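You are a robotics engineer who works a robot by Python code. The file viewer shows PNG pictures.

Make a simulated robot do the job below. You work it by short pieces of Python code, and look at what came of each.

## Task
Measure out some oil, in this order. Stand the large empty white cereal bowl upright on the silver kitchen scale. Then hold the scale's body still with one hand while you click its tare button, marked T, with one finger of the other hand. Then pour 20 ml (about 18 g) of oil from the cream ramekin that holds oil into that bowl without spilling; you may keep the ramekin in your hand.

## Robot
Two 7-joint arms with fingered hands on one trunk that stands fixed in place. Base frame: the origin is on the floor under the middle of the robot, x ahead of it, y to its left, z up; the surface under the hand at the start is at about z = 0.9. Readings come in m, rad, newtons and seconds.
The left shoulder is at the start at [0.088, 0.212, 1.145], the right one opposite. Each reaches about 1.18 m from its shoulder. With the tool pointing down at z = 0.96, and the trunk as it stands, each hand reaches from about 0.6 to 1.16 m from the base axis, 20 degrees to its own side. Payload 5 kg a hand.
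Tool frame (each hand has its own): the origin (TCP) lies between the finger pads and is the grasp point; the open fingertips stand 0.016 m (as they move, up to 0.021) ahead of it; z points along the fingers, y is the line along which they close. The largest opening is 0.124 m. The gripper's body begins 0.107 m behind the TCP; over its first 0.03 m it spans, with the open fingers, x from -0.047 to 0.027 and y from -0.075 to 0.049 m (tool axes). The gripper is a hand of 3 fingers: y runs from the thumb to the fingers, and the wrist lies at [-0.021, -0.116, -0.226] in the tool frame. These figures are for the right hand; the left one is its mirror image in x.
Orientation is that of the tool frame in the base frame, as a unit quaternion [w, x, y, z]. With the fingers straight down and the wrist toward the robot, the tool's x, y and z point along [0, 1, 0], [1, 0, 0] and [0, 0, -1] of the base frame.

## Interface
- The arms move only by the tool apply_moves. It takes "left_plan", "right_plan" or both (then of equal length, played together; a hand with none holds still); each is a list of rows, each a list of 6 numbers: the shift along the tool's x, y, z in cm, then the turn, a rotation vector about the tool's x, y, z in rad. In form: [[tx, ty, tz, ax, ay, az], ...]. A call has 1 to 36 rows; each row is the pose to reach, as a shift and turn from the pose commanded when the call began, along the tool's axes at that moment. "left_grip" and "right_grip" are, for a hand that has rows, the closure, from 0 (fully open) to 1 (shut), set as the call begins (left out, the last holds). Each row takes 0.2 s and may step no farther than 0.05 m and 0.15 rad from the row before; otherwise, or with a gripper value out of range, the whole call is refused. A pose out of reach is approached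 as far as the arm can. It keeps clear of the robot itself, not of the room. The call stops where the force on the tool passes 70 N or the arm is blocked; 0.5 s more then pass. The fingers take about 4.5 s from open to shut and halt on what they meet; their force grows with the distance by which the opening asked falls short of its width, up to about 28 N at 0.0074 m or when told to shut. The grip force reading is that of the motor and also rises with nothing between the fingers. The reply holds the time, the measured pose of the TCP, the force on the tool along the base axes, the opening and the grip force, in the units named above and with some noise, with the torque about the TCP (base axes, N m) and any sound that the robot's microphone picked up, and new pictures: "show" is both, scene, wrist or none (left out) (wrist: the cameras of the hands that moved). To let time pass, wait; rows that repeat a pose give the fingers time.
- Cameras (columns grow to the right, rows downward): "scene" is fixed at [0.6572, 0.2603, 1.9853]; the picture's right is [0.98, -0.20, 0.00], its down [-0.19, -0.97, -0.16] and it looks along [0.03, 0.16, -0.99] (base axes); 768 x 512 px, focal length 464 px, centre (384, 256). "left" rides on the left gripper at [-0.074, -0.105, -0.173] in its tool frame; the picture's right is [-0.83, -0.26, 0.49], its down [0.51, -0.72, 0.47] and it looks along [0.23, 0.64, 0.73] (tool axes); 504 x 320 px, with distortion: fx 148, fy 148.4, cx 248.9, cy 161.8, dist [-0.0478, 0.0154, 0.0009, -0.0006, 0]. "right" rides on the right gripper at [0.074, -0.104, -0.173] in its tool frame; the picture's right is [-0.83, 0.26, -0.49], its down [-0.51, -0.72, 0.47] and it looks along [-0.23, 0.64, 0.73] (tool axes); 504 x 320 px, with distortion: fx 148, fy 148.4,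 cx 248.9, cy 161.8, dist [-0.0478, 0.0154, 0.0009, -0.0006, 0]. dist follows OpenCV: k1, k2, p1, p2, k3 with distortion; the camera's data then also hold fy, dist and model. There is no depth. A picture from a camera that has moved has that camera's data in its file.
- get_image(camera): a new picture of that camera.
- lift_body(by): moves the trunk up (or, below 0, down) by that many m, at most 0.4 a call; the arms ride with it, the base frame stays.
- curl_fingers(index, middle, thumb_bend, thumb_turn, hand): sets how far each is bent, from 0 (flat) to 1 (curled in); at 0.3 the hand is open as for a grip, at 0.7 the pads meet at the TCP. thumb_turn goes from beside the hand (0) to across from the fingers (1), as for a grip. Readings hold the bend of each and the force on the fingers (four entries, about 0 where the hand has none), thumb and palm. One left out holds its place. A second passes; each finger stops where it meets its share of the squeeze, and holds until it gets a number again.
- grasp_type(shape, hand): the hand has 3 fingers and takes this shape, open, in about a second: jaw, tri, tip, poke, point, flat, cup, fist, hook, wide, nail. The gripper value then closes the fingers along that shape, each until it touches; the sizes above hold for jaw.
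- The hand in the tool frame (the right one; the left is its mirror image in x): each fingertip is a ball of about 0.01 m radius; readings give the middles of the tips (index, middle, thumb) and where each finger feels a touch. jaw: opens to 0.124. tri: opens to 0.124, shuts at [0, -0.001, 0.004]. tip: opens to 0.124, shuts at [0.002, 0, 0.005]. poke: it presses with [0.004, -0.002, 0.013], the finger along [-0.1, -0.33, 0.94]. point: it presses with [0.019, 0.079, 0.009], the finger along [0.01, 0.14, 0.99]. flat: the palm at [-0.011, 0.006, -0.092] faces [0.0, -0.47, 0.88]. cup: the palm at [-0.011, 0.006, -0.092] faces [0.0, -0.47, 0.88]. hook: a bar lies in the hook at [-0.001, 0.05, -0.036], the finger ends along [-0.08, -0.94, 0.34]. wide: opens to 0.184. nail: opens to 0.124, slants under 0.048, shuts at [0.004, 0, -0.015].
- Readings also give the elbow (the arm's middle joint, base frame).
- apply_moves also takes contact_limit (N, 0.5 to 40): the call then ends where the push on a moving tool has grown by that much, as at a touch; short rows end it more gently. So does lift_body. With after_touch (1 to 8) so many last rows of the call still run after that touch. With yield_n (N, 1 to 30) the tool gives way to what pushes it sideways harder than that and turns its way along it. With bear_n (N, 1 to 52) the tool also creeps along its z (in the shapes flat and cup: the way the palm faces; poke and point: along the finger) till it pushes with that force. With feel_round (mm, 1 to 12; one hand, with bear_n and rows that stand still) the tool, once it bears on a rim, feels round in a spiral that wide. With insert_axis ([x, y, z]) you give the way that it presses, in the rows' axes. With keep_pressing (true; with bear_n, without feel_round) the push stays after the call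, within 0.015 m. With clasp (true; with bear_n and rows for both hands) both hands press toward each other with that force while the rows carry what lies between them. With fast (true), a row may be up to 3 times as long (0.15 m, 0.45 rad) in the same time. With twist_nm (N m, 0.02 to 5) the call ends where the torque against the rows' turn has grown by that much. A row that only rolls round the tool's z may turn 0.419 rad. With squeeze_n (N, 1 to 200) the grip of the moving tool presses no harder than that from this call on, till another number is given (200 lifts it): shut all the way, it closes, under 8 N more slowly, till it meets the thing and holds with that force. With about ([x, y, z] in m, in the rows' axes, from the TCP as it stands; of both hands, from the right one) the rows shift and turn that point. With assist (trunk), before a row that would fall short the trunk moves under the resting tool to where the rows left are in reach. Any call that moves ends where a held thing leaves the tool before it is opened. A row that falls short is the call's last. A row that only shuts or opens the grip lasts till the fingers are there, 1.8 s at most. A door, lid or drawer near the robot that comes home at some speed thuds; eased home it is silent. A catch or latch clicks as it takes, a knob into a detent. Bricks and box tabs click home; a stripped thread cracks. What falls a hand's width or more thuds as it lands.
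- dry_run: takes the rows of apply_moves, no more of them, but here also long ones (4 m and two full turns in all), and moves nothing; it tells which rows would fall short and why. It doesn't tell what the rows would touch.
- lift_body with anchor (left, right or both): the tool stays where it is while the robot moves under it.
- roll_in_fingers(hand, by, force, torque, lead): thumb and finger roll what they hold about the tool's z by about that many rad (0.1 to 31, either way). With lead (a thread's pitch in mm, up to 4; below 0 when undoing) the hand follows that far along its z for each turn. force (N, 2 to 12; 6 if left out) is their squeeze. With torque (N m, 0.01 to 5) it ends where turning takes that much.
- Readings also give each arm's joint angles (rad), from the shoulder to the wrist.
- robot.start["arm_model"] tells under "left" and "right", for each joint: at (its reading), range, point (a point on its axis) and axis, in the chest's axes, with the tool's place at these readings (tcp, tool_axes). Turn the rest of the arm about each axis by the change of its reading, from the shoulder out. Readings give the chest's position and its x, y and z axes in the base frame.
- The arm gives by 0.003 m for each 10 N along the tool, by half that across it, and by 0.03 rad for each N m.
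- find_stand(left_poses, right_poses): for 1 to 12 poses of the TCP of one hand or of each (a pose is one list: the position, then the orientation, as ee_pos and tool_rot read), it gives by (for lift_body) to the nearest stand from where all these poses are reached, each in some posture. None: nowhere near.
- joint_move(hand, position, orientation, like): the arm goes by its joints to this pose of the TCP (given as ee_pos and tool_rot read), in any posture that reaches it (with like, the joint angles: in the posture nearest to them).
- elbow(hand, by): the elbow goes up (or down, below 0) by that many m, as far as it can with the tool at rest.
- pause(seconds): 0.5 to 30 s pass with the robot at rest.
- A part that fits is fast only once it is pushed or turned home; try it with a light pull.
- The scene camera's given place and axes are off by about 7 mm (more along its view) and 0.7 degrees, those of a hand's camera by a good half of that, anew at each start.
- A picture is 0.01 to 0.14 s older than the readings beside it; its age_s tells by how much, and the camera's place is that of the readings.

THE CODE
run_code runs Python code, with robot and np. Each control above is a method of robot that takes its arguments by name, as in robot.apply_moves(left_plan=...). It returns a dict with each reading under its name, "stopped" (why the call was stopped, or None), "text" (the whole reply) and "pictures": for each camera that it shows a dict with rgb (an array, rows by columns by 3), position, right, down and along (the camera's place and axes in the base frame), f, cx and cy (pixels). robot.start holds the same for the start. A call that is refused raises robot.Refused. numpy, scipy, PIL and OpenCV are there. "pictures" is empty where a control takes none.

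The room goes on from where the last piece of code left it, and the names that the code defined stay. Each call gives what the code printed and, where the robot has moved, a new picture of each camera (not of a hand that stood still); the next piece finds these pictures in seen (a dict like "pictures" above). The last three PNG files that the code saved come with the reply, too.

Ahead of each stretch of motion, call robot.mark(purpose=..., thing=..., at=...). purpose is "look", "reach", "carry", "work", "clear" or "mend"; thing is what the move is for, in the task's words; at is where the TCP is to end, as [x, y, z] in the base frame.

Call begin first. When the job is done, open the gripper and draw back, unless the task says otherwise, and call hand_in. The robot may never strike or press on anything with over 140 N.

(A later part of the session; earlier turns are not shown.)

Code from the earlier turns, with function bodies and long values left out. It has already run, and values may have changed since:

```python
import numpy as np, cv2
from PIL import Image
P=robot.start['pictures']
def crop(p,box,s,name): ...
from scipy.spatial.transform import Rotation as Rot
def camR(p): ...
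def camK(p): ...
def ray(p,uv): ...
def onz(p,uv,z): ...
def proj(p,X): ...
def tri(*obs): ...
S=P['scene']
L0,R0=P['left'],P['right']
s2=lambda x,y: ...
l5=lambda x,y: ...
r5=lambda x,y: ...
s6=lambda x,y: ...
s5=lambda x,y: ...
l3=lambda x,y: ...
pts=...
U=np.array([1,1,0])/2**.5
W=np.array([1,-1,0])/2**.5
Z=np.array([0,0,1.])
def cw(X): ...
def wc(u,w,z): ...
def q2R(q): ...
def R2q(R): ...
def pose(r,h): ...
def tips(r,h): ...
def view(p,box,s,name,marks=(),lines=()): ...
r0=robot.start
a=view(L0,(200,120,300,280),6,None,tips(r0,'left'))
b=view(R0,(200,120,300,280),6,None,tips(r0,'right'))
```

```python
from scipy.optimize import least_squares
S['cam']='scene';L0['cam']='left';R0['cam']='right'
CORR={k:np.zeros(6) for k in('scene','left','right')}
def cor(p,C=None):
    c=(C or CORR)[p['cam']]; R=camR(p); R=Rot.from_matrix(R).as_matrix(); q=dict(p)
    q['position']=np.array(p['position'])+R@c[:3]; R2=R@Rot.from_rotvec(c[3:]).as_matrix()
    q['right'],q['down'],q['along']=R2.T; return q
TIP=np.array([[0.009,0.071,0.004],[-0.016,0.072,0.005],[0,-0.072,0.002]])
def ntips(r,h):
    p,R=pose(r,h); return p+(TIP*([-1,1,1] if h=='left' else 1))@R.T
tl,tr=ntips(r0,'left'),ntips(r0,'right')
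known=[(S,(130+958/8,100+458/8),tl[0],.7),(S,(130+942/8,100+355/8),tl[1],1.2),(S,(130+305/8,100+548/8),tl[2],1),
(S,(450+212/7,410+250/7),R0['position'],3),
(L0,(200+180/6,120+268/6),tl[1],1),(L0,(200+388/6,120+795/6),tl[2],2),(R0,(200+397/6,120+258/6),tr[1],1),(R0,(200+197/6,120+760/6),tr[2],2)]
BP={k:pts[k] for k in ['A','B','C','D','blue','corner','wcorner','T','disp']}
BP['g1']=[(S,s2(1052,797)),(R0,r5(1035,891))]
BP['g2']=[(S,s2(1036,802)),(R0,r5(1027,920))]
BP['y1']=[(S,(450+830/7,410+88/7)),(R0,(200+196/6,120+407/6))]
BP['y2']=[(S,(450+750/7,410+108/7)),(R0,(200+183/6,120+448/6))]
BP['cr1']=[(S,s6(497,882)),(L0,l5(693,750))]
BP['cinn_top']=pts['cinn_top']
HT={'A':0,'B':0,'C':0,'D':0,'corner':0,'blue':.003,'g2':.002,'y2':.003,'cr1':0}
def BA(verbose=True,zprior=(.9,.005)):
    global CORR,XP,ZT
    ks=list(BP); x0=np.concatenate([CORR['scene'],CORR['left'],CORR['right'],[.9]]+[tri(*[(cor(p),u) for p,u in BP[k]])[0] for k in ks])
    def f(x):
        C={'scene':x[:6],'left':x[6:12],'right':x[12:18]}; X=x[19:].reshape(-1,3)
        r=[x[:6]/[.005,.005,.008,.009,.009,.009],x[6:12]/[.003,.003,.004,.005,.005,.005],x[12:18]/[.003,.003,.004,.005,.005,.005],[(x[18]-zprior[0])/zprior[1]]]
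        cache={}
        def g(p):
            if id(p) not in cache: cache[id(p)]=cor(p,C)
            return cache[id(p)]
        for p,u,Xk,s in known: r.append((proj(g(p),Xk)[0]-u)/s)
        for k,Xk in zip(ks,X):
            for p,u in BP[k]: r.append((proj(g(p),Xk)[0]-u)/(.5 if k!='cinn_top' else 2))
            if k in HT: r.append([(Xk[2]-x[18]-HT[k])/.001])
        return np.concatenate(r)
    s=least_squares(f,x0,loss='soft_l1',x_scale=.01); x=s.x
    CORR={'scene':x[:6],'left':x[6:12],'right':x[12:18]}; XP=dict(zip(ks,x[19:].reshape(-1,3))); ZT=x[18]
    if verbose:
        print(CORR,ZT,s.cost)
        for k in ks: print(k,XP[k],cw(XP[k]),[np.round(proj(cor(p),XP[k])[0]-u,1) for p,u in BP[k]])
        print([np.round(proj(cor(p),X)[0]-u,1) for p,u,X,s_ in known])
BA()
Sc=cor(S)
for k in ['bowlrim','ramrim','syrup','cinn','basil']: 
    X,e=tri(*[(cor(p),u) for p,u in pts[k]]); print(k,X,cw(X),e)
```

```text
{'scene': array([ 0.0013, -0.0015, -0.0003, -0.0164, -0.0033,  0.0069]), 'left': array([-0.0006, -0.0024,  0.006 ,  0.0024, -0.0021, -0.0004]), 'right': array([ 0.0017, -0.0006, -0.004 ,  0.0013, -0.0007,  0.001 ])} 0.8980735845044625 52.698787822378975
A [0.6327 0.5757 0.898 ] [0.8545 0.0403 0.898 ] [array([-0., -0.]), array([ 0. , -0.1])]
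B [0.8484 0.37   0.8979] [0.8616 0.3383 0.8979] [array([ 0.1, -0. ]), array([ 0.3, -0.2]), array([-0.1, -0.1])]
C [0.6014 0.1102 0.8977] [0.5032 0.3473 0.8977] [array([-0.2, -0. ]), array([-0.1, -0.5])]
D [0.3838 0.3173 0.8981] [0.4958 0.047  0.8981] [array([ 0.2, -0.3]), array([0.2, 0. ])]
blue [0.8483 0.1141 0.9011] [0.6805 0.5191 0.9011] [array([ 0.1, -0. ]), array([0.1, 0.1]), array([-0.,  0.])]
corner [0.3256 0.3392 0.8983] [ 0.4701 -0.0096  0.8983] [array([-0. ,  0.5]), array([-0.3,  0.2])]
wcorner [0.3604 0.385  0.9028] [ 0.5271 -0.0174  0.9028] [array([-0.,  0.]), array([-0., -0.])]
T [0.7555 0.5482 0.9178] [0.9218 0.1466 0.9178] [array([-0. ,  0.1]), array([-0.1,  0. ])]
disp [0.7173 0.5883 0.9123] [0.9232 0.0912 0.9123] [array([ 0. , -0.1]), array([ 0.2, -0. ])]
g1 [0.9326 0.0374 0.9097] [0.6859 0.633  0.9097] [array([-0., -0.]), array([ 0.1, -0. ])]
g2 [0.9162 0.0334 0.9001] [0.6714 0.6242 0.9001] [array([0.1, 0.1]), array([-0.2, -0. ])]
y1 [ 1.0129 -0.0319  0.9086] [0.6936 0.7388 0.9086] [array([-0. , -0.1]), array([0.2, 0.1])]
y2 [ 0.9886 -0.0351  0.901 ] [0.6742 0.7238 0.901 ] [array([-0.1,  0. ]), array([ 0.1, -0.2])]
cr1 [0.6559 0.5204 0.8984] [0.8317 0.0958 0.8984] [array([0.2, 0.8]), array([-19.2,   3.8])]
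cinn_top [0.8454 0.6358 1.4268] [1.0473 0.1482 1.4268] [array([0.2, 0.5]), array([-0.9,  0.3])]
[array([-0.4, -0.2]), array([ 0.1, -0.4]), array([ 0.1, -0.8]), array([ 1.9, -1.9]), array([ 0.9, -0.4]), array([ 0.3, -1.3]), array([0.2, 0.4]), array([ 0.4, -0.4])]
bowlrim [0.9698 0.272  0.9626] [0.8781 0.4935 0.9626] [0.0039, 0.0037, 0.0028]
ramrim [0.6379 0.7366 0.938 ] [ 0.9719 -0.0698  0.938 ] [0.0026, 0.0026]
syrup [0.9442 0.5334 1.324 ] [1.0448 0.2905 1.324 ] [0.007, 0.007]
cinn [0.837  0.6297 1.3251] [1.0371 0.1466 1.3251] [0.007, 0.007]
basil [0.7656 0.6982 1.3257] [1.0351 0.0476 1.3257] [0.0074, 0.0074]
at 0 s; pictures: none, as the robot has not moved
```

```python
del BP['cr1']; BA(False); Sc=cor(S); Lc,Rc=cor(L0),cor(R0); print(CORR,ZT,cw(XP['T']),cw(XP['disp']))
def circ(c,r,n=72): a=np.linspace(0,2*np.pi,n); return np.array(c)+r*np.stack([np.cos(a),np.sin(a),0*a],1)
def fitcirc(obs,x0):
    def f(x):
        r=[]
        for p,uvs in obs:
            c=proj(p,circ(x[:3],x[3],1440))
            for u in uvs:
                d=np.linalg.norm(c-u,axis=1);i=min(max(d.argmin(),1),1438);t=c[i+1]-c[i-1];t/=np.linalg.norm(t);e=u-c[i];r.append(t[0]*e[1]-t[1]*e[0])
        return np.array(r)
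    s=least_squares(f,x0,x_scale=.01,diff_step=1e-4); return s.x,np.round(s.fun,1)
bo=[(Sc,[s5(*u) for u in [(526,634),(697,810),(530,979),(355,803),(404,685),(647,686),(648,928),(405,928)]]),
(Rc,[r5(*u) for u in [(566,617),(720,513),(877,628),(725,731),(620,540),(830,550)]]),
(Lc,[l5(*u) for u in [(585,388),(715,300),(753,325),(640,325),(630,418)]])]
xb,e=fitcirc(bo,[.97,.272,.96,.075]); print(xb,cw(xb[:3]),e)
ro=[(Sc,[s6(*u) for u in [(341,238),(458,340),(341,452),(226,347),(258,270),(424,268),(423,418),(260,422)]]),
(Lc,[(200+x/6,120+y/6) for x,y in [(245,298),(287,335),(270,392),(225,426),(200,322)]])]
xr,e=fitcirc(ro,[.638,.736,.945,.04]); print(xr,cw(xr[:3]),e)
for z in (.914,.917):
  print([cw(onz(Sc,s6(*u),z))[:2] for u in [(432,580),(680,228),(745,215),(1020,385),(1028,450),(790,808),(725,826),(440,645)]])
print('disp',[cw(onz(Sc,s6(*u),.915))[:2] for u in [(568,623),(692,702),(660,750),(535,670)]])
view(Sc,(480,245,570,335),10,'a.png',[],[circ(xb[:3],xb[3]),circ([*xb[:2],.906],.033)])
a=view(Sc,(310,100,370,160),12,None,[],[circ(xr[:3],xr[3]),circ([*xr[:2],.9],xr[3]-.003)])
b=view(Lc,(210,150,270,210),12,None,[],[circ(xr[:3],xr[3]),circ([*xr[:2],.9],xr[3]-.003)])
Image.fromarray(np.hstack([a,b])).save('b.png')
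a=view(Rc,(105,110,185,180),9,None,[],[circ(xb[:3],xb[3]),circ([*xb[:2],.906],.033)])
b=view(Lc,(270,40,350,110),9,None,[],[circ(xb[:3],xb[3]),circ([*xb[:2],.9],.035)])
Image.fromarray(np.hstack([a,b])).save('c.png')
for z in (1.31,1.325): print(z,[cw(onz(Sc,uv,z)) for uv in [s5(843,385),s2(1303,210),s6(470,0),s2(500,0)]])
print([cw(onz(Sc,uv,.9)) for uv in [s5(860,418),s2(1420,592)]])
```

```text
{'scene': array([ 0.0012, -0.0009, -0.0006, -0.0156, -0.0031,  0.0069]), 'left': array([-0.0003, -0.0024,  0.0063,  0.0028, -0.0023, -0.    ]), 'right': array([ 0.0017, -0.0006, -0.0038,  0.0014, -0.0007,  0.0012])} 0.8976653642895923 [0.922  0.1466 0.918 ] [0.9234 0.0912 0.9126]
[0.9745 0.2712 0.9613 0.0756] [0.8809 0.4973 0.9613] [ 0.2 -0.3  0.3 -0.  -0.6  0.5 -0.7  0.8 -0.1  0.6  0.  -0.7 -0.2  0.2 -0.3  0.2  0.2 -0.2  0.6]
[0.6384 0.7378 0.9434 0.0451] [ 0.9732 -0.0703  0.9434] [-0.3  0.4 -0.1  0.2  0.2  0.  -0.1  0.1 -0.  -0.  -0.4 -0.2 -0.5]
[array([0.9196, 0.0063]), array([1.0994, 0.0075]), array([1.1187, 0.0266]), array([1.1184, 0.1596]), array([1.0968, 0.1769]), array([0.9194, 0.1772]), array([0.8992, 0.1597]), array([0.8989, 0.0241])]
[array([0.9188, 0.0071]), array([1.0981, 0.0083]), array([1.1174, 0.0274]), array([1.1171, 0.1599]), array([1.0956, 0.1772]), array([0.9187, 0.1775]), array([0.8985, 0.1601]), array([0.8982, 0.0248])]
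disp [array([0.9343, 0.062 ]), array([0.9342, 0.1213]), array([0.9107, 0.1214]), array([0.9109, 0.0618])]
1.31 [array([0.962 , 0.4385, 1.31  ]), array([1.156 , 0.4393, 1.31  ]), array([0.9562, 0.0282, 1.31  ]), array([ 0.9613, -0.1848,  1.31  ])]
1.325 [array([0.9551, 0.435 , 1.325 ]), array([1.1448, 0.4358, 1.325 ]), array([0.9494, 0.0338, 1.325 ]), array([ 0.9544, -0.1744,  1.325 ])]
[array([1.1415, 0.5487, 0.9   ]), array([1.1207, 0.8755, 0.9   ])]
at 0 s; pictures: a.png, b.png, c.png
```

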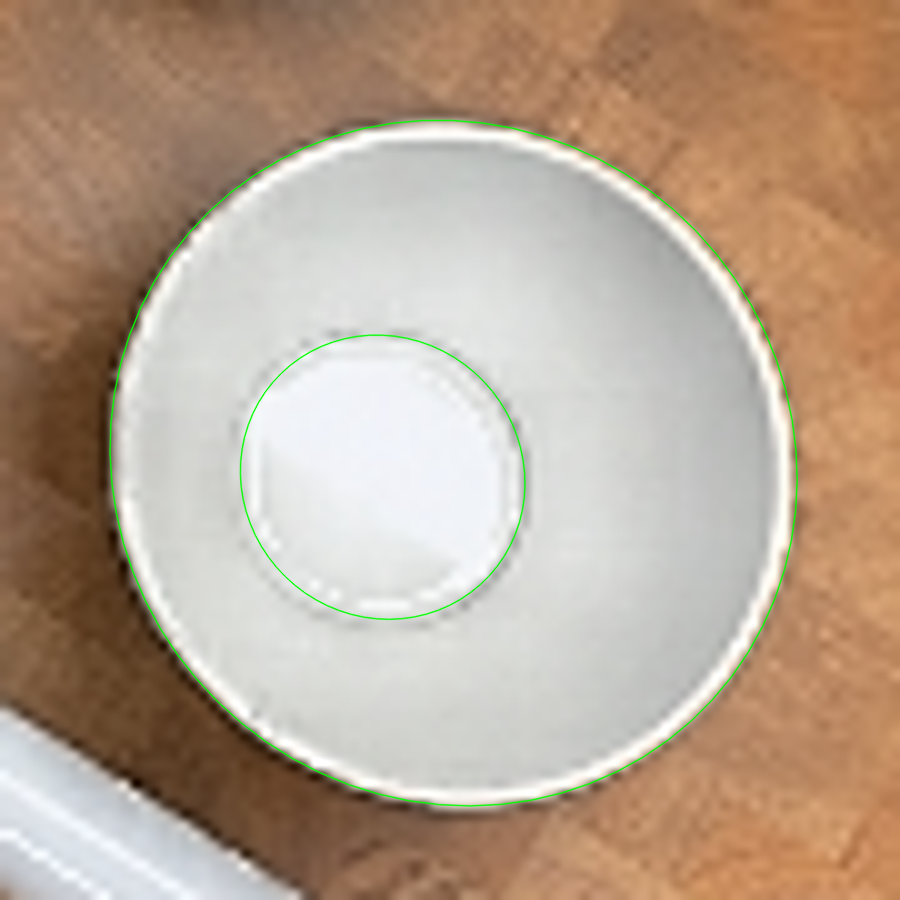

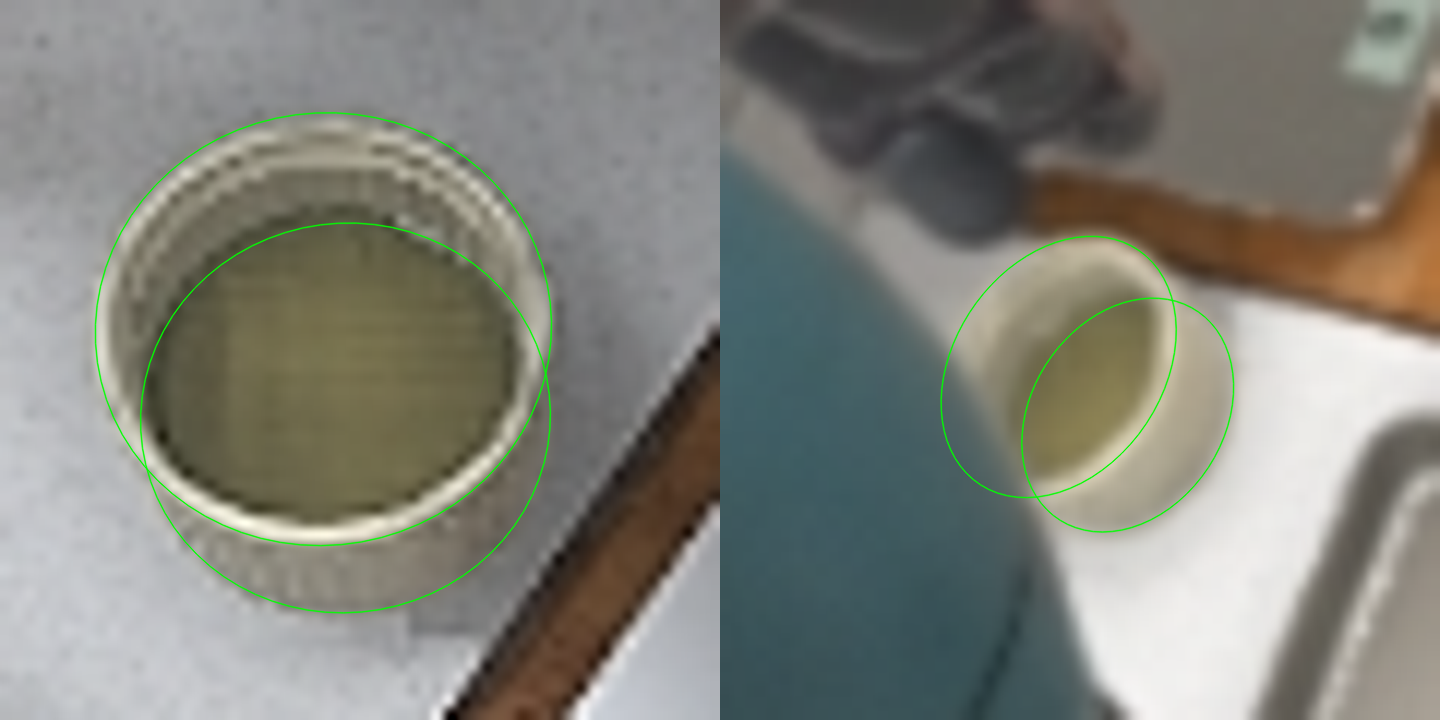

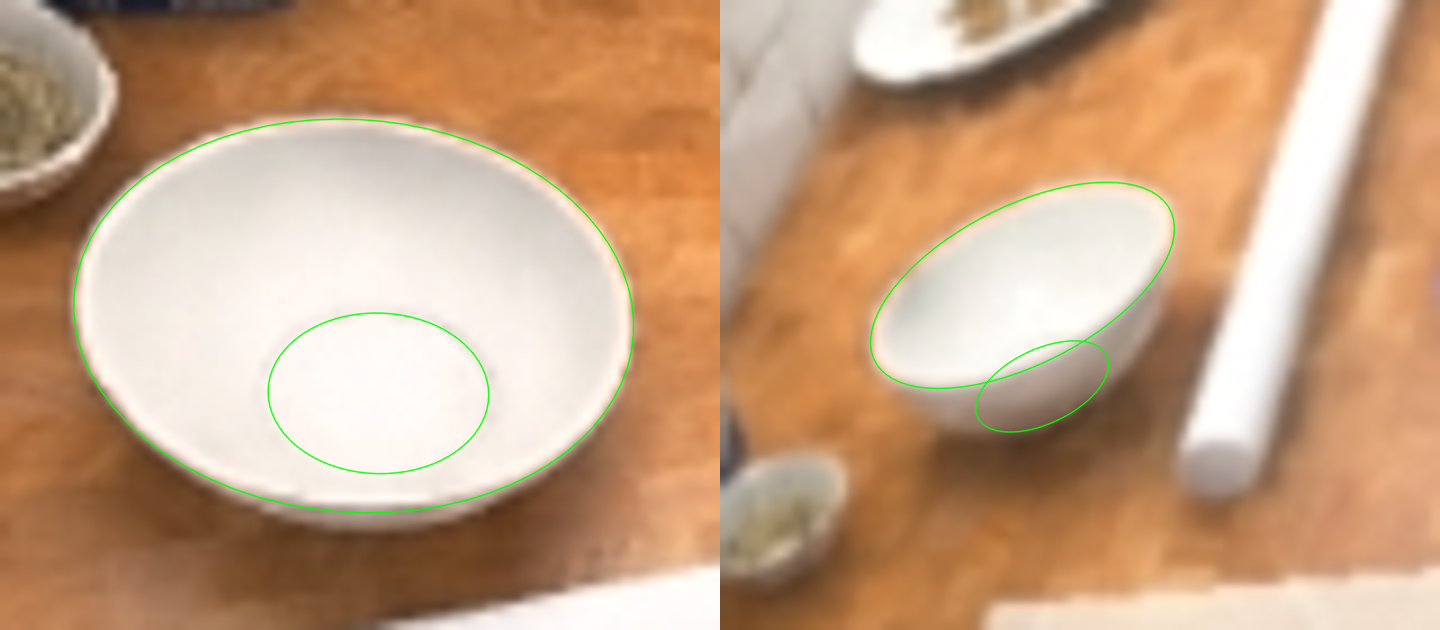

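```python
def onu(p,uv,u):
    o,v=ray(p,uv); return o+v*(u-o@U)/(v@U)
view(Lc,(70,0,260,160),7,'a.png',[],[[wc(.955,w,z) for w in np.linspace(-.3,.435,30)] for z in (1.325,1.30)])
view(Sc,(200,10,380,160),7,'b.png',[],[[wc(.955,w,z) for w in np.linspace(-.3,.435,30)] for z in (1.325,1.30)])
print('pin',[cw(tri((Sc,a),(Lc,b),(Rc,c))[0]) for a,b,c in [(s5(185,900),l5(776,459),r5(552,873))]],cw(onz(Sc,s5(204,869),.915)),cw(onz(Sc,s5(165,930),.915)),cw(onz(Sc,s2(1303,868),.915)))
print('herb',cw(tri((Sc,s5(441,472)),(Lc,l5(526,486)),(Rc,r5(476,497)))[0]),cw(onz(Sc,s5(541,472),.935)))
print('salt',cw(tri((Sc,s5(261,232)),(Lc,l5(433,580)))[0]),cw(onz(Sc,s5(150,232),.945)))
print('jug base',cw(onz(Sc,s2(532,185),.9)),[cw(onz(Sc,s2(503,128),z)) for z in (1.0,1.03,1.06)])
print('tray',[cw(onz(Sc,s2(*u),.92)) for u in [(640,345),(410,195),(515,520)]])
AM=r0['arm_model']
def chest(r): return np.array(r['chest position']),np.array(r['chest axes']).T
def fk(h,q,ch):
    m=AM[h]; R=np.eye(3);t=np.zeros(3);P_=[];A_=[]
    for i in range(7):
        a=np.array(m['axis'][i]);p=np.array(m['point'][i]);P_.append(R@p+t);A_.append(R@a)
        Ri=Rot.from_rotvec(a/np.linalg.norm(a)*(q[i]-m['at'][i])).as_matrix(); t=t+R@(p-Ri@p); R=R@Ri
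    c,C=ch
    return c+C@(R@np.array(m['tcp'])+t),C@R@np.array(m['tool_axes']).T,c+np.array(P_)@C.T,np.array(A_)@C.T
def ik(h,p,R,q0,ch):
    rg=np.array(AM[h]['range']);q0=np.clip(q0,rg[:,0]+1e-3,rg[:,1]-1e-3)
    def f(q):
        a,B,_,_=fk(h,q,ch); return np.concatenate([(a-p)*100,Rot.from_matrix(B@R.T).as_rotvec()*30,(q-q0)*.15])
    s=least_squares(f,q0,bounds=(rg[:,0],rg[:,1])); return s.x,np.linalg.norm(s.fun[:3])/100,np.linalg.norm(s.fun[3:6])/30
for h in('left','right'):
    a,B,Pj,_=fk(h,r0[h+'_joint angles'],chest(r0)); print(h,a,B,Pj)
def TR(head,tilt=0,roll=0):
    # heading of tool y (deg from base x); tilt: fingers lean forward; roll: about the level heading line
    R0_=np.array([[0,1,0],[1,0,0],[0,0,-1.]]).T
    return (Rot.from_euler('z',head,degrees=True)*Rot.from_euler('x',roll,degrees=True)*Rot.from_euler('y',-tilt,degrees=True)).as_matrix()@R0_
```

```text
pin [array([0.768 , 0.3987, 0.9144])] [0.7845 0.3987 0.915 ] [0.7511 0.3985 0.915 ] [0.7729 0.9007 0.915 ]
herb [0.999  0.3897 0.9269] [1.0226 0.4297 0.935 ]
salt [1.0489 0.2615 0.9344] [1.0174 0.2181 0.945 ]
jug base [ 0.9652 -0.2848  0.9   ] [array([ 0.9747, -0.301 ,  1.    ]), array([ 0.9648, -0.2833,  1.03  ]), array([ 0.9549, -0.2656,  1.06  ])]
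tray [array([ 0.8641, -0.048 ,  0.92  ]), array([ 0.8667, -0.392 ,  0.92  ]), array([ 0.6104, -0.0497,  0.92  ])]
left [0.4104 0.6058 1.2031] [[-0.0007  0.9999  0.0014]
 [ 1.      0.0007  0.0004]
 [ 0.0004  0.0014 -0.9999]] [[0.0888 0.1272 1.1444]
 [0.0887 0.211  1.1444]
 [0.078  0.3492 1.1072]
 [0.0713 0.681  1.0495]
 [0.1466 0.6875 1.1742]
 [0.2942 0.6269 1.4285]
 [0.3275 0.627  1.3846]]
right [0.8495 0.0209 1.2133] [[-0.      1.     -0.0021]
 [ 1.      0.     -0.0016]
 [-0.0016 -0.0021 -1.    ]] [[ 0.0889 -0.1287  1.1444]
 [ 0.0889 -0.2124  1.1444]
 [ 0.2302 -0.2294  1.1263]
 [ 0.5663 -0.2475  1.1122]
 [ 0.6433 -0.1732  1.2112]
 [ 0.7342 -0.0001  1.4391]
 [ 0.7672 -0.0002  1.3951]]
at 0 s; pictures: a.png, b.png
```

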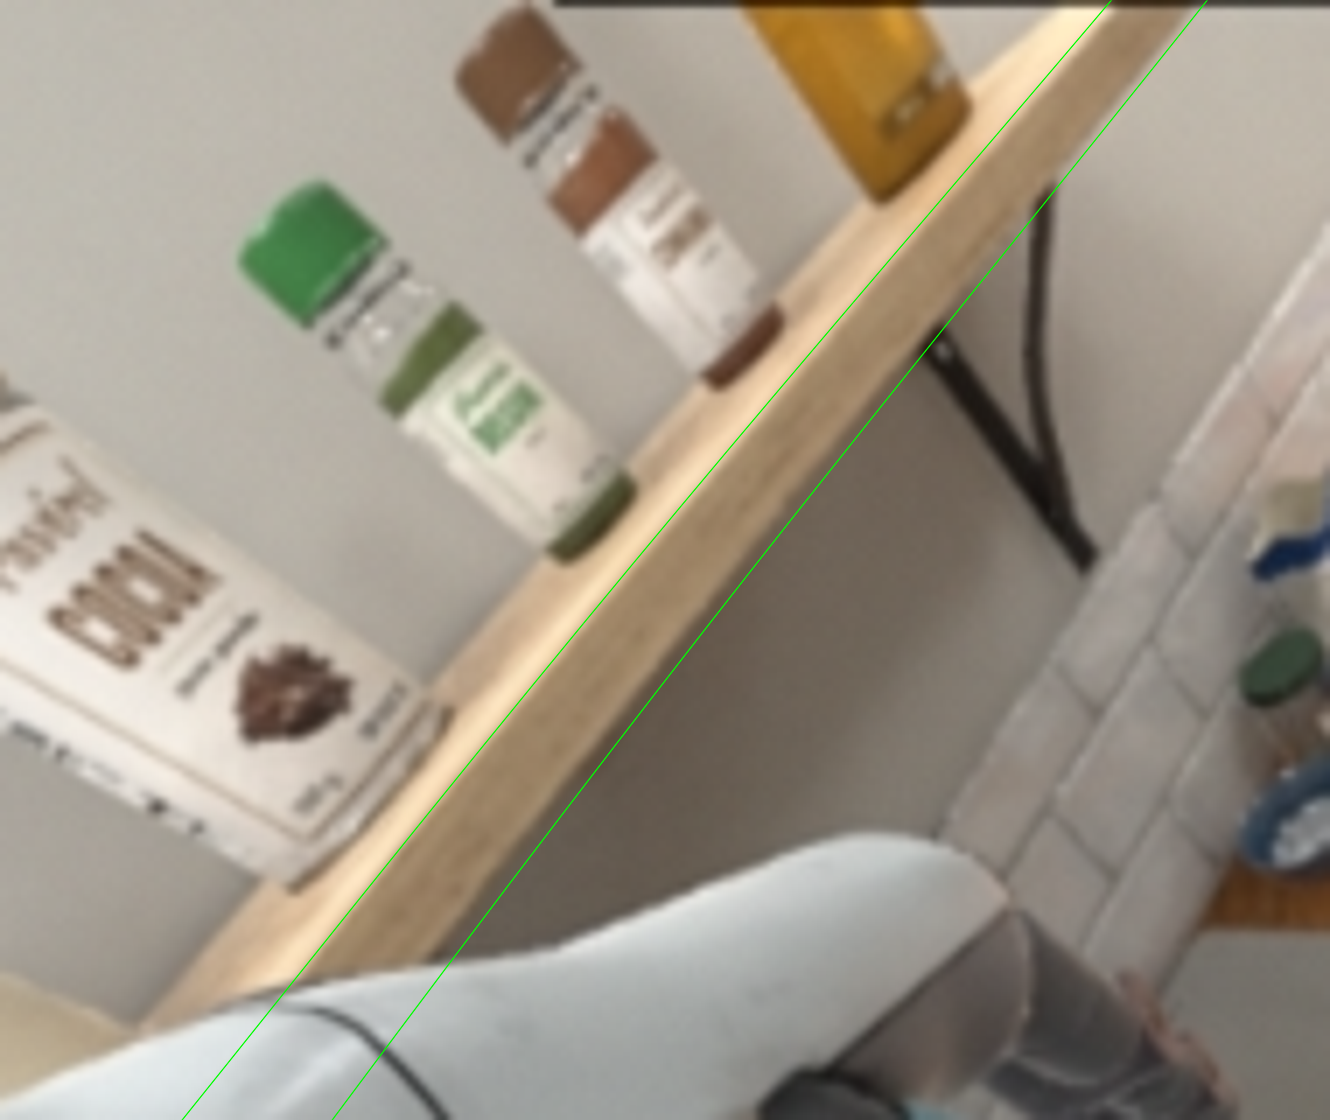

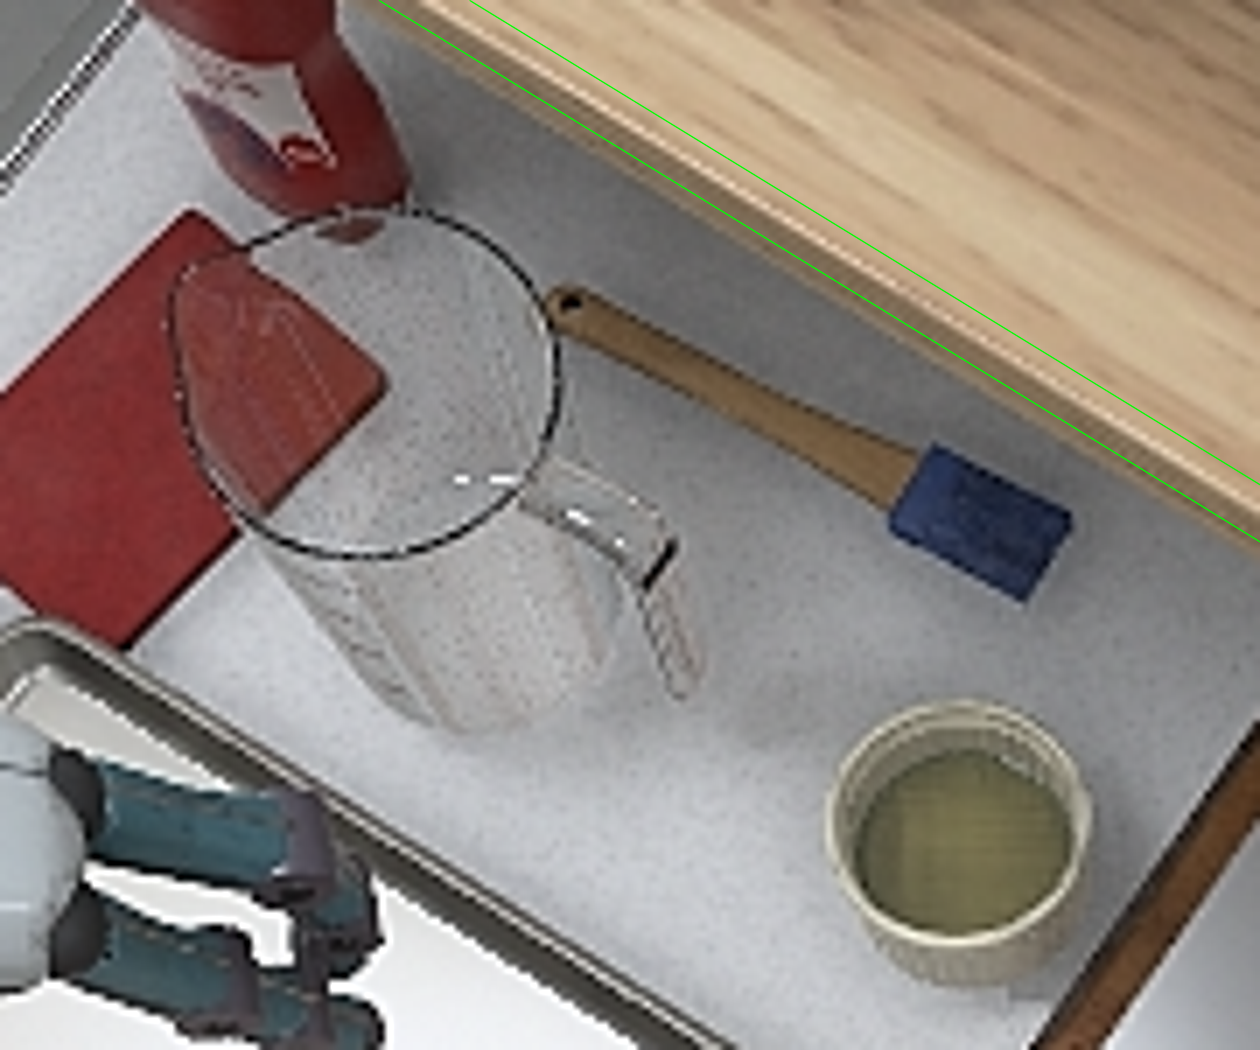

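```python
BC=np.array([xb[0],xb[1],0]); SC=wc(1.025,.092,0); TB=XP['T'].copy()
hd=lambda a:np.array([np.cos(np.radians(a)),np.sin(np.radians(a)),0])
ch0=chest(r0); qr=np.array(r0['right_joint angles']); ql=np.array(r0['left_joint angles'])
for head in (45,60,75,90):
  for tilt in (25,35):
    pg=BC-.067*hd(head)+Z*.943; pp=SC-.067*hd(head)+Z*.96
    q,e1,e2=ik('right',pg,TR(head,tilt),qr,ch0); q2,e3,e4=ik('right',pp,TR(head,tilt),q,ch0)
    print(head,tilt,q.round(2),round(e1,4),q2.round(2),round(e3,4),round(e4,3))
def rows_from(p0,R0_,poses):
    return [[float(v) for v in np.concatenate([R0_.T@(p-p0)*100,Rot.from_matrix(R0_.T@R).as_rotvec()])] for p,R in poses]
p0,Rr=pose(r0,'right')
ps=[(BC-.067*hd(75)+Z*1.0,TR(75,30)),(BC-.067*hd(75)+Z*.943,TR(75,30)),(BC-.067*hd(75)+Z*1.02,TR(75,30)),(SC-.067*hd(60)+Z*1.02,TR(60,30)),(SC-.067*hd(60)+Z*.96,TR(60,30)),(TB+Z*.013,TR(60,19))]
print(robot.dry_run(right_plan=rows_from(p0,Rr,ps))['text'])
```

```text
45 25 [ 1.6   0.06 -0.76  1.34  0.71 -0.97  0.05] 0.0 [ 2.09 -0.4  -1.57  1.02  0.65 -0.76  1.03] 0.0122 0.023
45 35 [ 1.54  0.12 -0.79  1.41  0.68 -0.77  0.09] 0.0 [ 1.9  -0.4  -1.42  1.06  0.27 -0.76  1.05] 0.0001 0.0
60 25 [ 1.6  -0.03 -0.54  1.16  0.97 -1.07 -0.47] 0.0 [ 1.99 -0.4  -1.38  0.89  0.96 -0.62  0.38] 0.0001 0.0
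60 35 [ 1.51 -0.03 -0.48  1.22  1.04 -0.95 -0.57] 0.0 [ 1.71 -0.4  -1.09  1.01  0.59 -0.61  0.27] 0.0 0.0
75 25 [ 1.7  -0.13 -0.34  0.86  1.11 -1.25 -0.91] 0.0 [ 2.1  -0.4  -1.56  0.72  1.85 -0.5  -0.39] 0.0051 0.009
75 35 [ 1.61 -0.15 -0.24  0.91  1.18 -1.21 -1.01] 0.0 [ 1.81 -0.4  -1.08  0.81  1.36 -0.56 -0.47] 0.0 0.0
90 25 [ 2.02 -0.22 -0.13  0.16  1.16 -1.36 -1.43] 0.0064 [ 2.1  -0.4  -1.57  0.61  2.33 -0.64 -0.97] 0.0299 0.064
90 35 [ 1.98 -0.21 -0.03  0.16  1.24 -1.36 -1.51] 0.0048 [ 2.05 -0.4  -1.56  0.57  2.6  -0.6  -1.23] 0.0185 0.038
every row is in reach
right fingertips at the last pose, as now bent (base frame): [[0.783, 0.611, 0.949], [0.805, 0.599, 0.949], [0.722, 0.489, 0.905]]
at 0 s; pictures: scene
```

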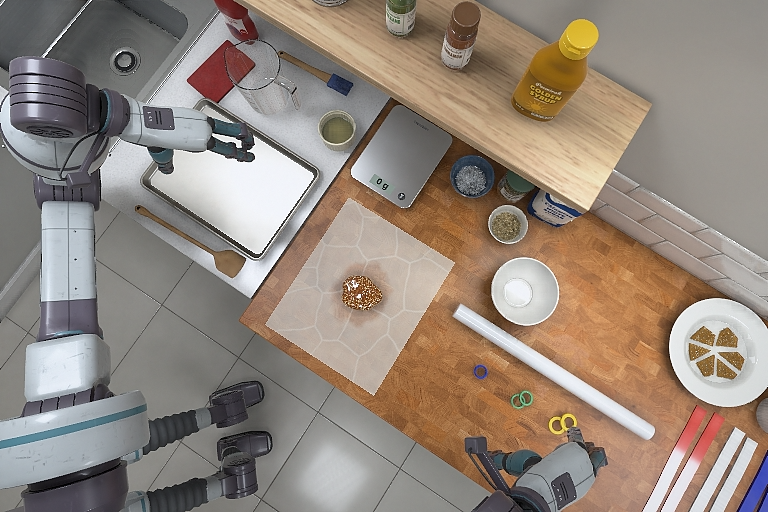

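```python
from scipy.spatial.transform import Slerp
from scipy.interpolate import CubicSpline, PchipInterpolator
def path(way,n=None,v=.035,wv=.11,ease=True):
    Ps=np.array([w[0] for w in way]); Rs=Rot.from_matrix([w[1] for w in way])
    d=np.maximum(np.maximum(np.linalg.norm(np.diff(Ps,axis=0),axis=1)/v,(Rs[:-1].inv()*Rs[1:]).magnitude()/wv),1e-6)
    s=np.concatenate([[0],np.cumsum(d)])
    if n is None: n=max(2,int(np.ceil(s[-1]*1.3)))
    t=np.arange(1,n+1)/n
    if ease:
        a=.25;k=1/(1-a); t=np.where(t<a,k*t*t/(2*a),np.where(t>1-a,1-k*(1-t)**2/(2*a),k*(t-a/2)))
    t=np.clip(t*s[-1],0,s[-1]); f=PchipInterpolator(s,Ps); g=Slerp(s,Rs)
    return [(f(x),g(x).as_matrix()) for x in t]
CMD={h:pose(r0,h) for h in('left','right')}; last=r0; LOG=[]
def brief(r,hs=('left','right')):
    print('t',r['t'],'stopped',r['stopped'])
    for h in hs:
        print(h,'uwz',cw(r[h+'_ee_pos']),{k[len(h)+1:]:v for k,v in r.items() if k.startswith(h+'_')})
    print({k:v for k,v in r.items() if not k.startswith(('left_','right_')) and k not in('text','pictures','t','stopped')})
def tag(pics):
    for k in pics: pics[k]['cam']=k
    return pics
def go(left=None,right=None,quiet=False,**kw):
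    global last
    a={}
    for h,ps in(('left',left),('right',right)):
        if ps is not None: a[h+'_plan']=rows_from(*CMD[h],ps)
    r=robot.apply_moves(**a,**kw); last=r; LOG.append(r); tag(r['pictures'])
    for h,ps in(('left',left),('right',right)):
        if ps is not None:
            m=pose(r,h)
            if not quiet: print(h,'err uwz',cw(m[0]-ps[-1][0]),Rot.from_matrix(m[1]@ps[-1][1].T).as_rotvec())
            CMD[h]=m if (r['stopped'] or 'bear_n' in kw) else ps[-1]
    if not quiet: brief(r,[h for h,ps in(('left',left),('right',right)) if ps is not None])
    return r
def dry(left=None,right=None):
    a={}
    for h,ps in(('left',left),('right',right)):
        if ps is not None: a[h+'_plan']=rows_from(*CMD[h],ps)
    print(robot.dry_run(**a)['text'])
def sim(h,ps,every=3):
    q=np.array(last[h+'_joint angles']);ch=chest(last)
    for i,(p,R) in enumerate(ps):
        q,e1,e2=ik(h,p,R,q,ch); J=fk(h,q,ch)[2]
        if i%every==0 or i==len(ps)-1: print(i,q.round(2),round(e1,4),'elbow',cw(J[3]).round(3),'wrist',cw(J[5]).round(3))
HG=-5;TG=32
pre=(BC-.082*hd(HG)+Z*.995,TR(HG,TG)); gr=(BC-.067*hd(HG)+Z*.943,TR(HG,TG))
pl=(SC-.067*hd(55)+Z*.96,TR(55,TG))
ps=path([CMD['right'],pre],16)
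full=ps+[gr,(gr[0]+Z*.07,gr[1])]+path([(gr[0]+Z*.07,gr[1]),(pl[0]+Z*.05,pl[1])],10)+[pl]
sim('right',full); dry(right=full)
```

```text
0 [ 2.02  0.12 -0.65  1.44  0.58 -2.01  0.7 ] 0.0 elbow [0.227 0.574 1.111] wrist [0.52  0.515 1.438]
3 [ 1.97  0.09 -0.71  1.49  0.49 -1.93  0.76] 0.0 elbow [0.235 0.563 1.084] wrist [0.541 0.476 1.392]
6 [ 1.89  0.04 -0.83  1.52  0.33 -1.81  0.86] 0.0 elbow [0.249 0.541 1.047] wrist [0.577 0.415 1.316]
9 [ 1.84 -0.02 -0.96  1.5   0.16 -1.69  0.98] 0.0 elbow [0.265 0.513 1.016] wrist [0.616 0.356 1.236]
12 [ 1.79 -0.09 -1.08  1.41 -0.02 -1.58  1.12] 0.0 elbow [0.283 0.478 0.993] wrist [0.656 0.302 1.157]
15 [ 1.78 -0.13 -1.13  1.35 -0.09 -1.54  1.17] 0.0 elbow [0.291 0.461 0.986] wrist [0.672 0.281 1.125]
18 [ 1.8  -0.14 -1.11  1.32 -0.07 -1.5   1.15] 0.0 elbow [0.298 0.46  1.   ] wrist [0.681 0.288 1.143]
21 [ 1.8  -0.19 -1.14  1.33  0.06 -1.27  1.02] 0.0 elbow [0.311 0.436 0.998] wrist [0.68  0.237 1.142]
24 [ 1.83 -0.3  -1.17  1.2   0.31 -0.93  0.78] 0.0 elbow [0.339 0.393 1.016] wrist [0.712 0.19  1.141]
27 [ 1.88 -0.4  -1.19  1.02  0.58 -0.72  0.54] 0.0 elbow [0.36  0.352 1.042] wrist [0.748 0.163 1.14 ]
28 [ 1.81 -0.4  -1.23  1.02  0.52 -0.67  0.55] 0.0 elbow [0.354 0.349 1.014] wrist [0.748 0.163 1.09 ]
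every row is in reach
right fingertips at the last pose, as now bent (base frame): [[0.78, 0.66, 0.993], [0.802, 0.647, 0.993], [0.718, 0.554, 0.919]]
at 0 s; pictures: scene
```

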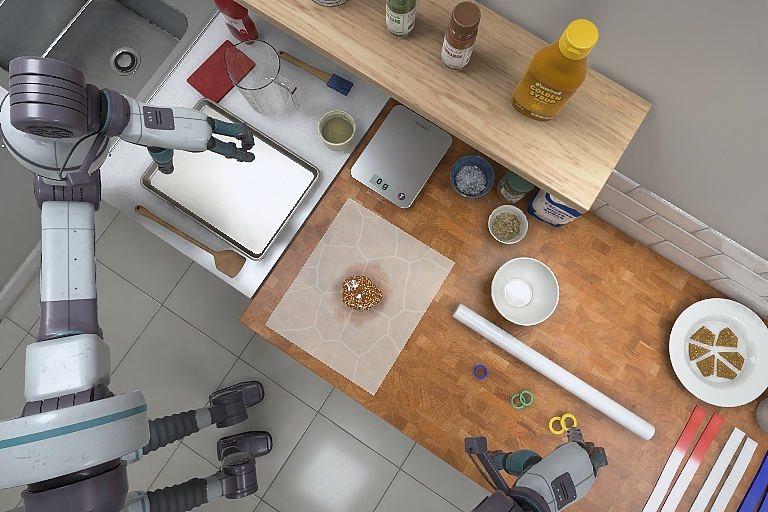

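```python
robot.mark(purpose='reach',thing='large empty white cereal bowl',at=[float(v) for v in gr[0]])
r1=go(right=ps,right_grip=.66,show='both')
P1=r1['pictures']
view(cor(P1['scene']),(400,220,580,350),7,'a.png',tips(r1,'right'),[circ(xb[:3],xb[3])])
view(cor(P1['right']),(0,0,400,320),3.5,'b.png',tips(r1,'right'),[circ(xb[:3],xb[3]),circ([*xb[:2],.906],.033)])
```

```text
right err uwz [-0.0008  0.001   0.0004] [-0.0051  0.0008 -0.0025]
t 3.7 stopped None
right uwz [0.8274 0.4355 0.9954] {'ee_pos': [0.893, 0.2771, 0.9954], 'tool_rot': [0.205, 0.709, 0.649, 0.184], 'force': [0.4, 0.2, -0.3], 'ft_torque': [0.02, -0.03, -0.04], 'gripper_width': 0.043, 'grasp_force': 0.1, 'shape': 'jaw', 'bend': [0.57, 0.57, 0.56, 1.0], 'finger forces': [0.1, 0.0, 0.0, 0.0, 0.0, 0.1], 'fingertips': [[0.0087, 0.0305, 0.0049], [-0.0148, 0.0303, 0.005], [-0.0005, -0.0316, 0.0034]], 'joint angles': [2.056, -0.049, -1.492, 1.354, 0.262, -1.513, 1.48], 'elbow': [0.5619, -0.1545, 1.1011]}
{"right joints allow a turn about the tool's z of": [1.222, -2.793], 'trunk travel left (down, up)': [-0.337, 0.226], 'chest position': [0.0714, 0.0004, 1.1554], 'chest axes': [[0.8365, 0.0001, -0.548], [0.0, 1.0, 0.0001], [0.548, -0.0001, 0.8365]]}
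at 4 s; pictures: scene, right, a.png, b.png
```

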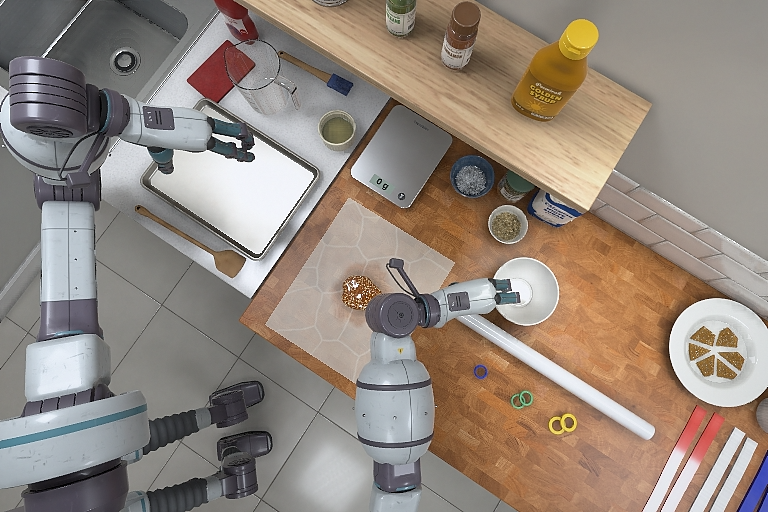

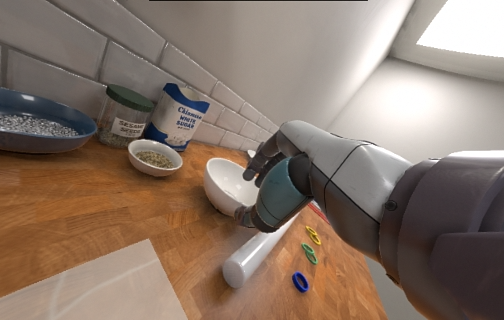

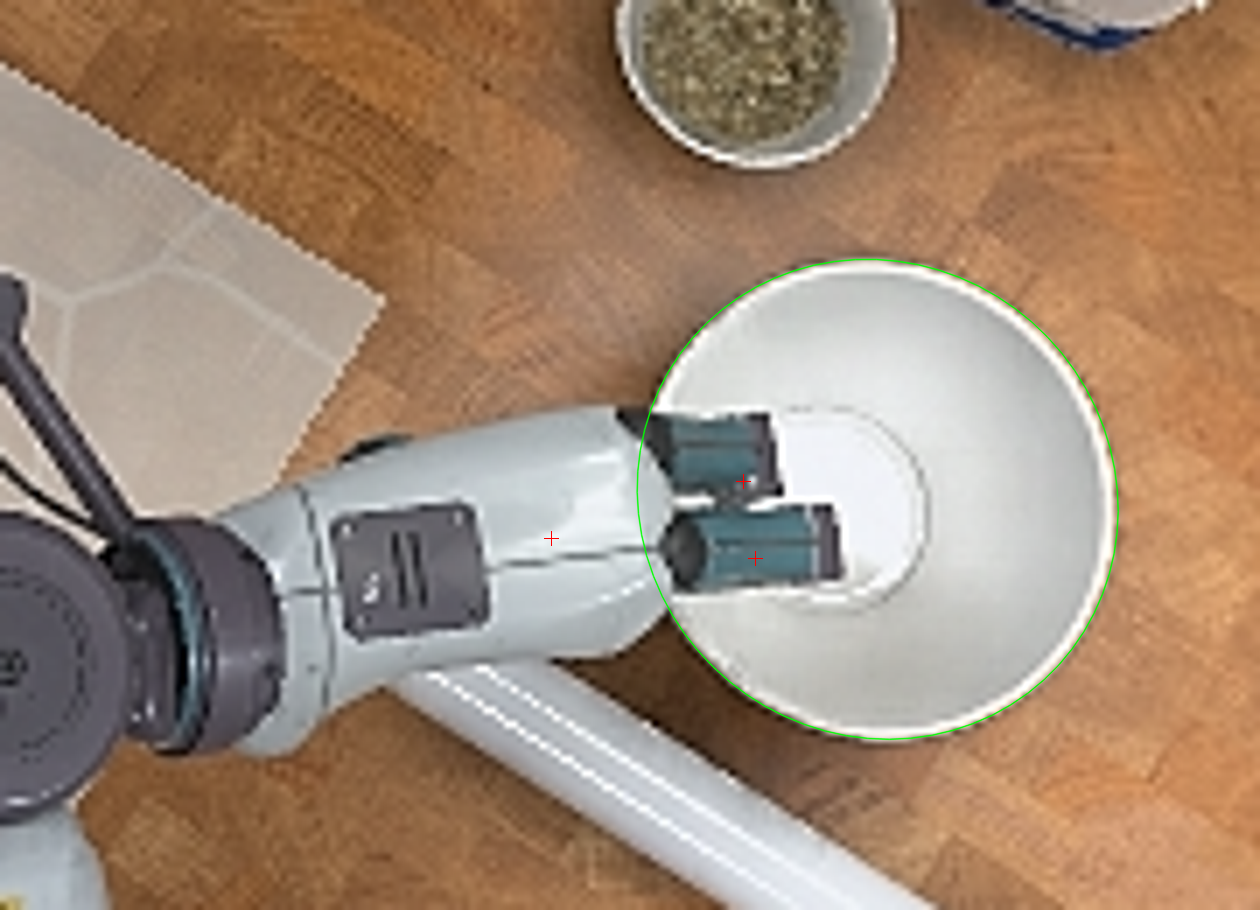

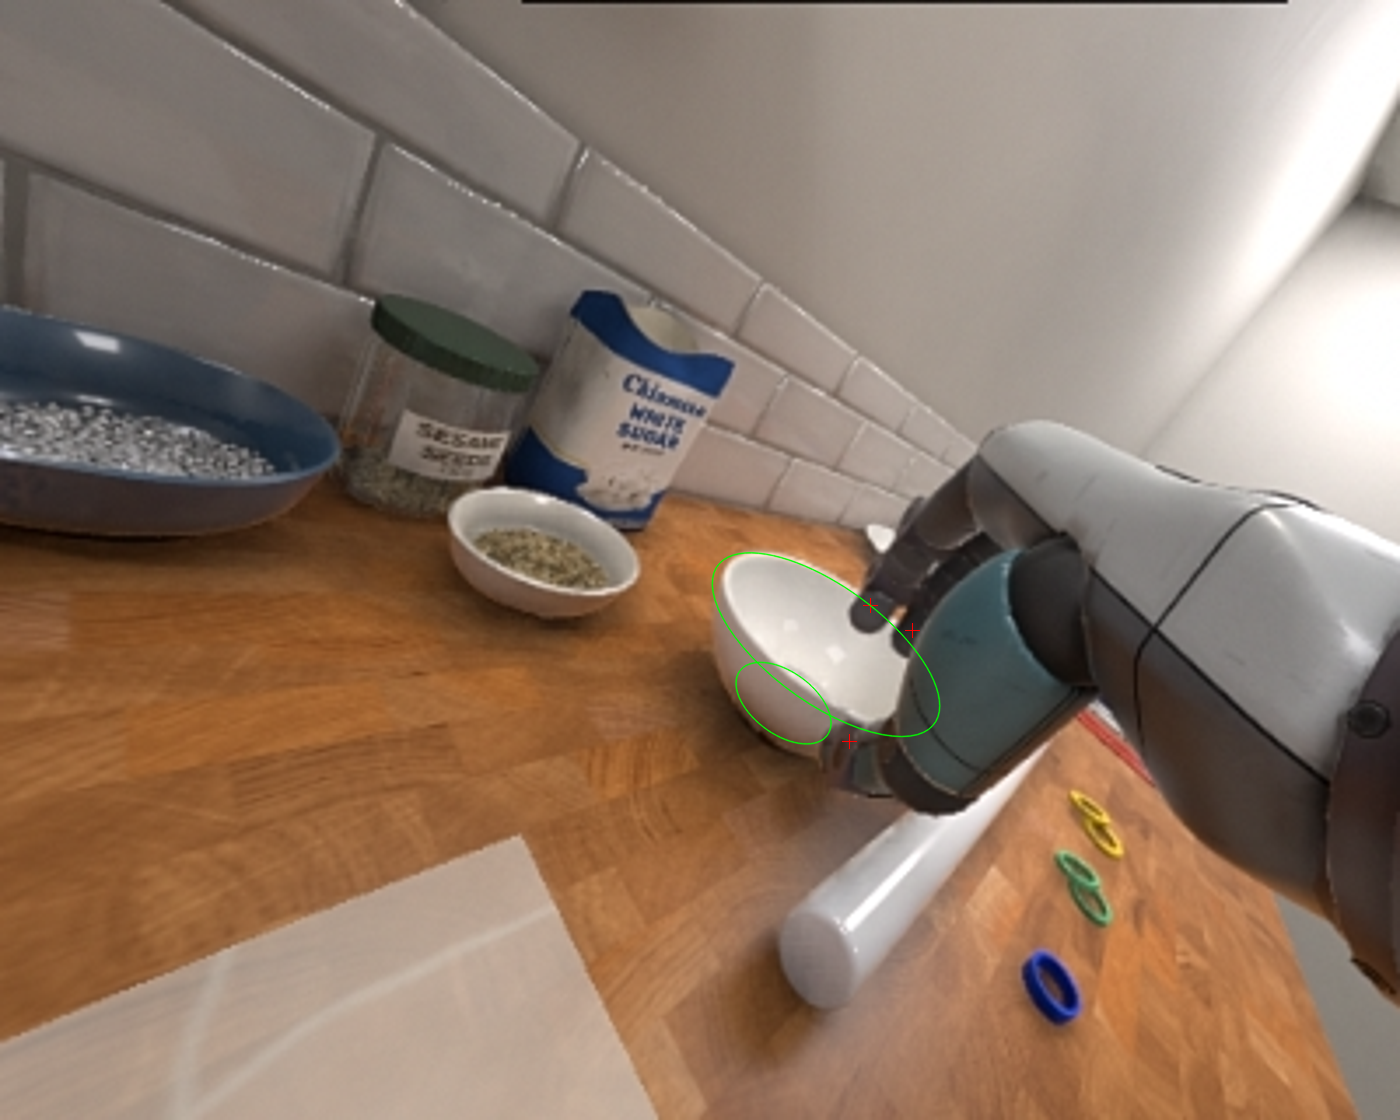

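```python
R1=P1['right']; r35=lambda x,y:(x/3.5,y/3.5)
BP['B']=BP['B']+[(R1,r35(521,835))]; BP['blue']=BP['blue']+[(R1,r35(1052,986))]
BP['pin']=[(S,s5(185,900)),(L0,l5(776,459)),(R1,r35(817,957))]
BA(False); print(CORR,ZT,cw(XP['T']),cw(XP['pin'])); Sc,Lc,Rc=cor(S),cor(L0),cor(R0); R1c=cor(R1)
bo2=[(Sc,bo[0][1]),(Rc,bo[1][1]),(Lc,bo[2][1]),(R1c,[r35(*u) for u in [(717,585),(750,554),(800,562),(725,562)]])]
xb,e=fitcirc(bo2,xb); print(xb,e)
def img(c): return tag(robot.get_image(camera=c)['pictures'])[c]
L1=img('left')
view(R1c,(190,145,290,235),11,'a.png',[],[circ(xb[:3],xb[3])]+[circ([*xb[:2],z],r_) for z,r_ in[(.943,.070),(.925,.060),(.91,.046),(.9,.034)]])
view(cor(L1),(260,10,380,120),9,'b.png',tips(r1,'right'),[])
```

```text
{'scene': array([ 0.0019, -0.0017, -0.0001, -0.0171, -0.0045,  0.0086]), 'left': array([-0.0002, -0.0025,  0.0053,  0.0055, -0.0013, -0.0005]), 'right': array([ 0.0003, -0.0015, -0.0061, -0.0013,  0.0027,  0.0005])} 0.9012817404591387 [0.92   0.1471 0.9209] [0.7661 0.3982 0.918 ]
[0.9725 0.2702 0.9634 0.0754] [ 0.2 -0.2  0.3 -0.1 -0.6  0.5 -0.7  0.8  0.   0.6 -0.1 -0.9 -0.1  0.2 -0.2  0.6  0.2  0.1  0.3  0.2 -0.5 -0.1 -0.1]
at 4 s; pictures: a.png, b.png
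```

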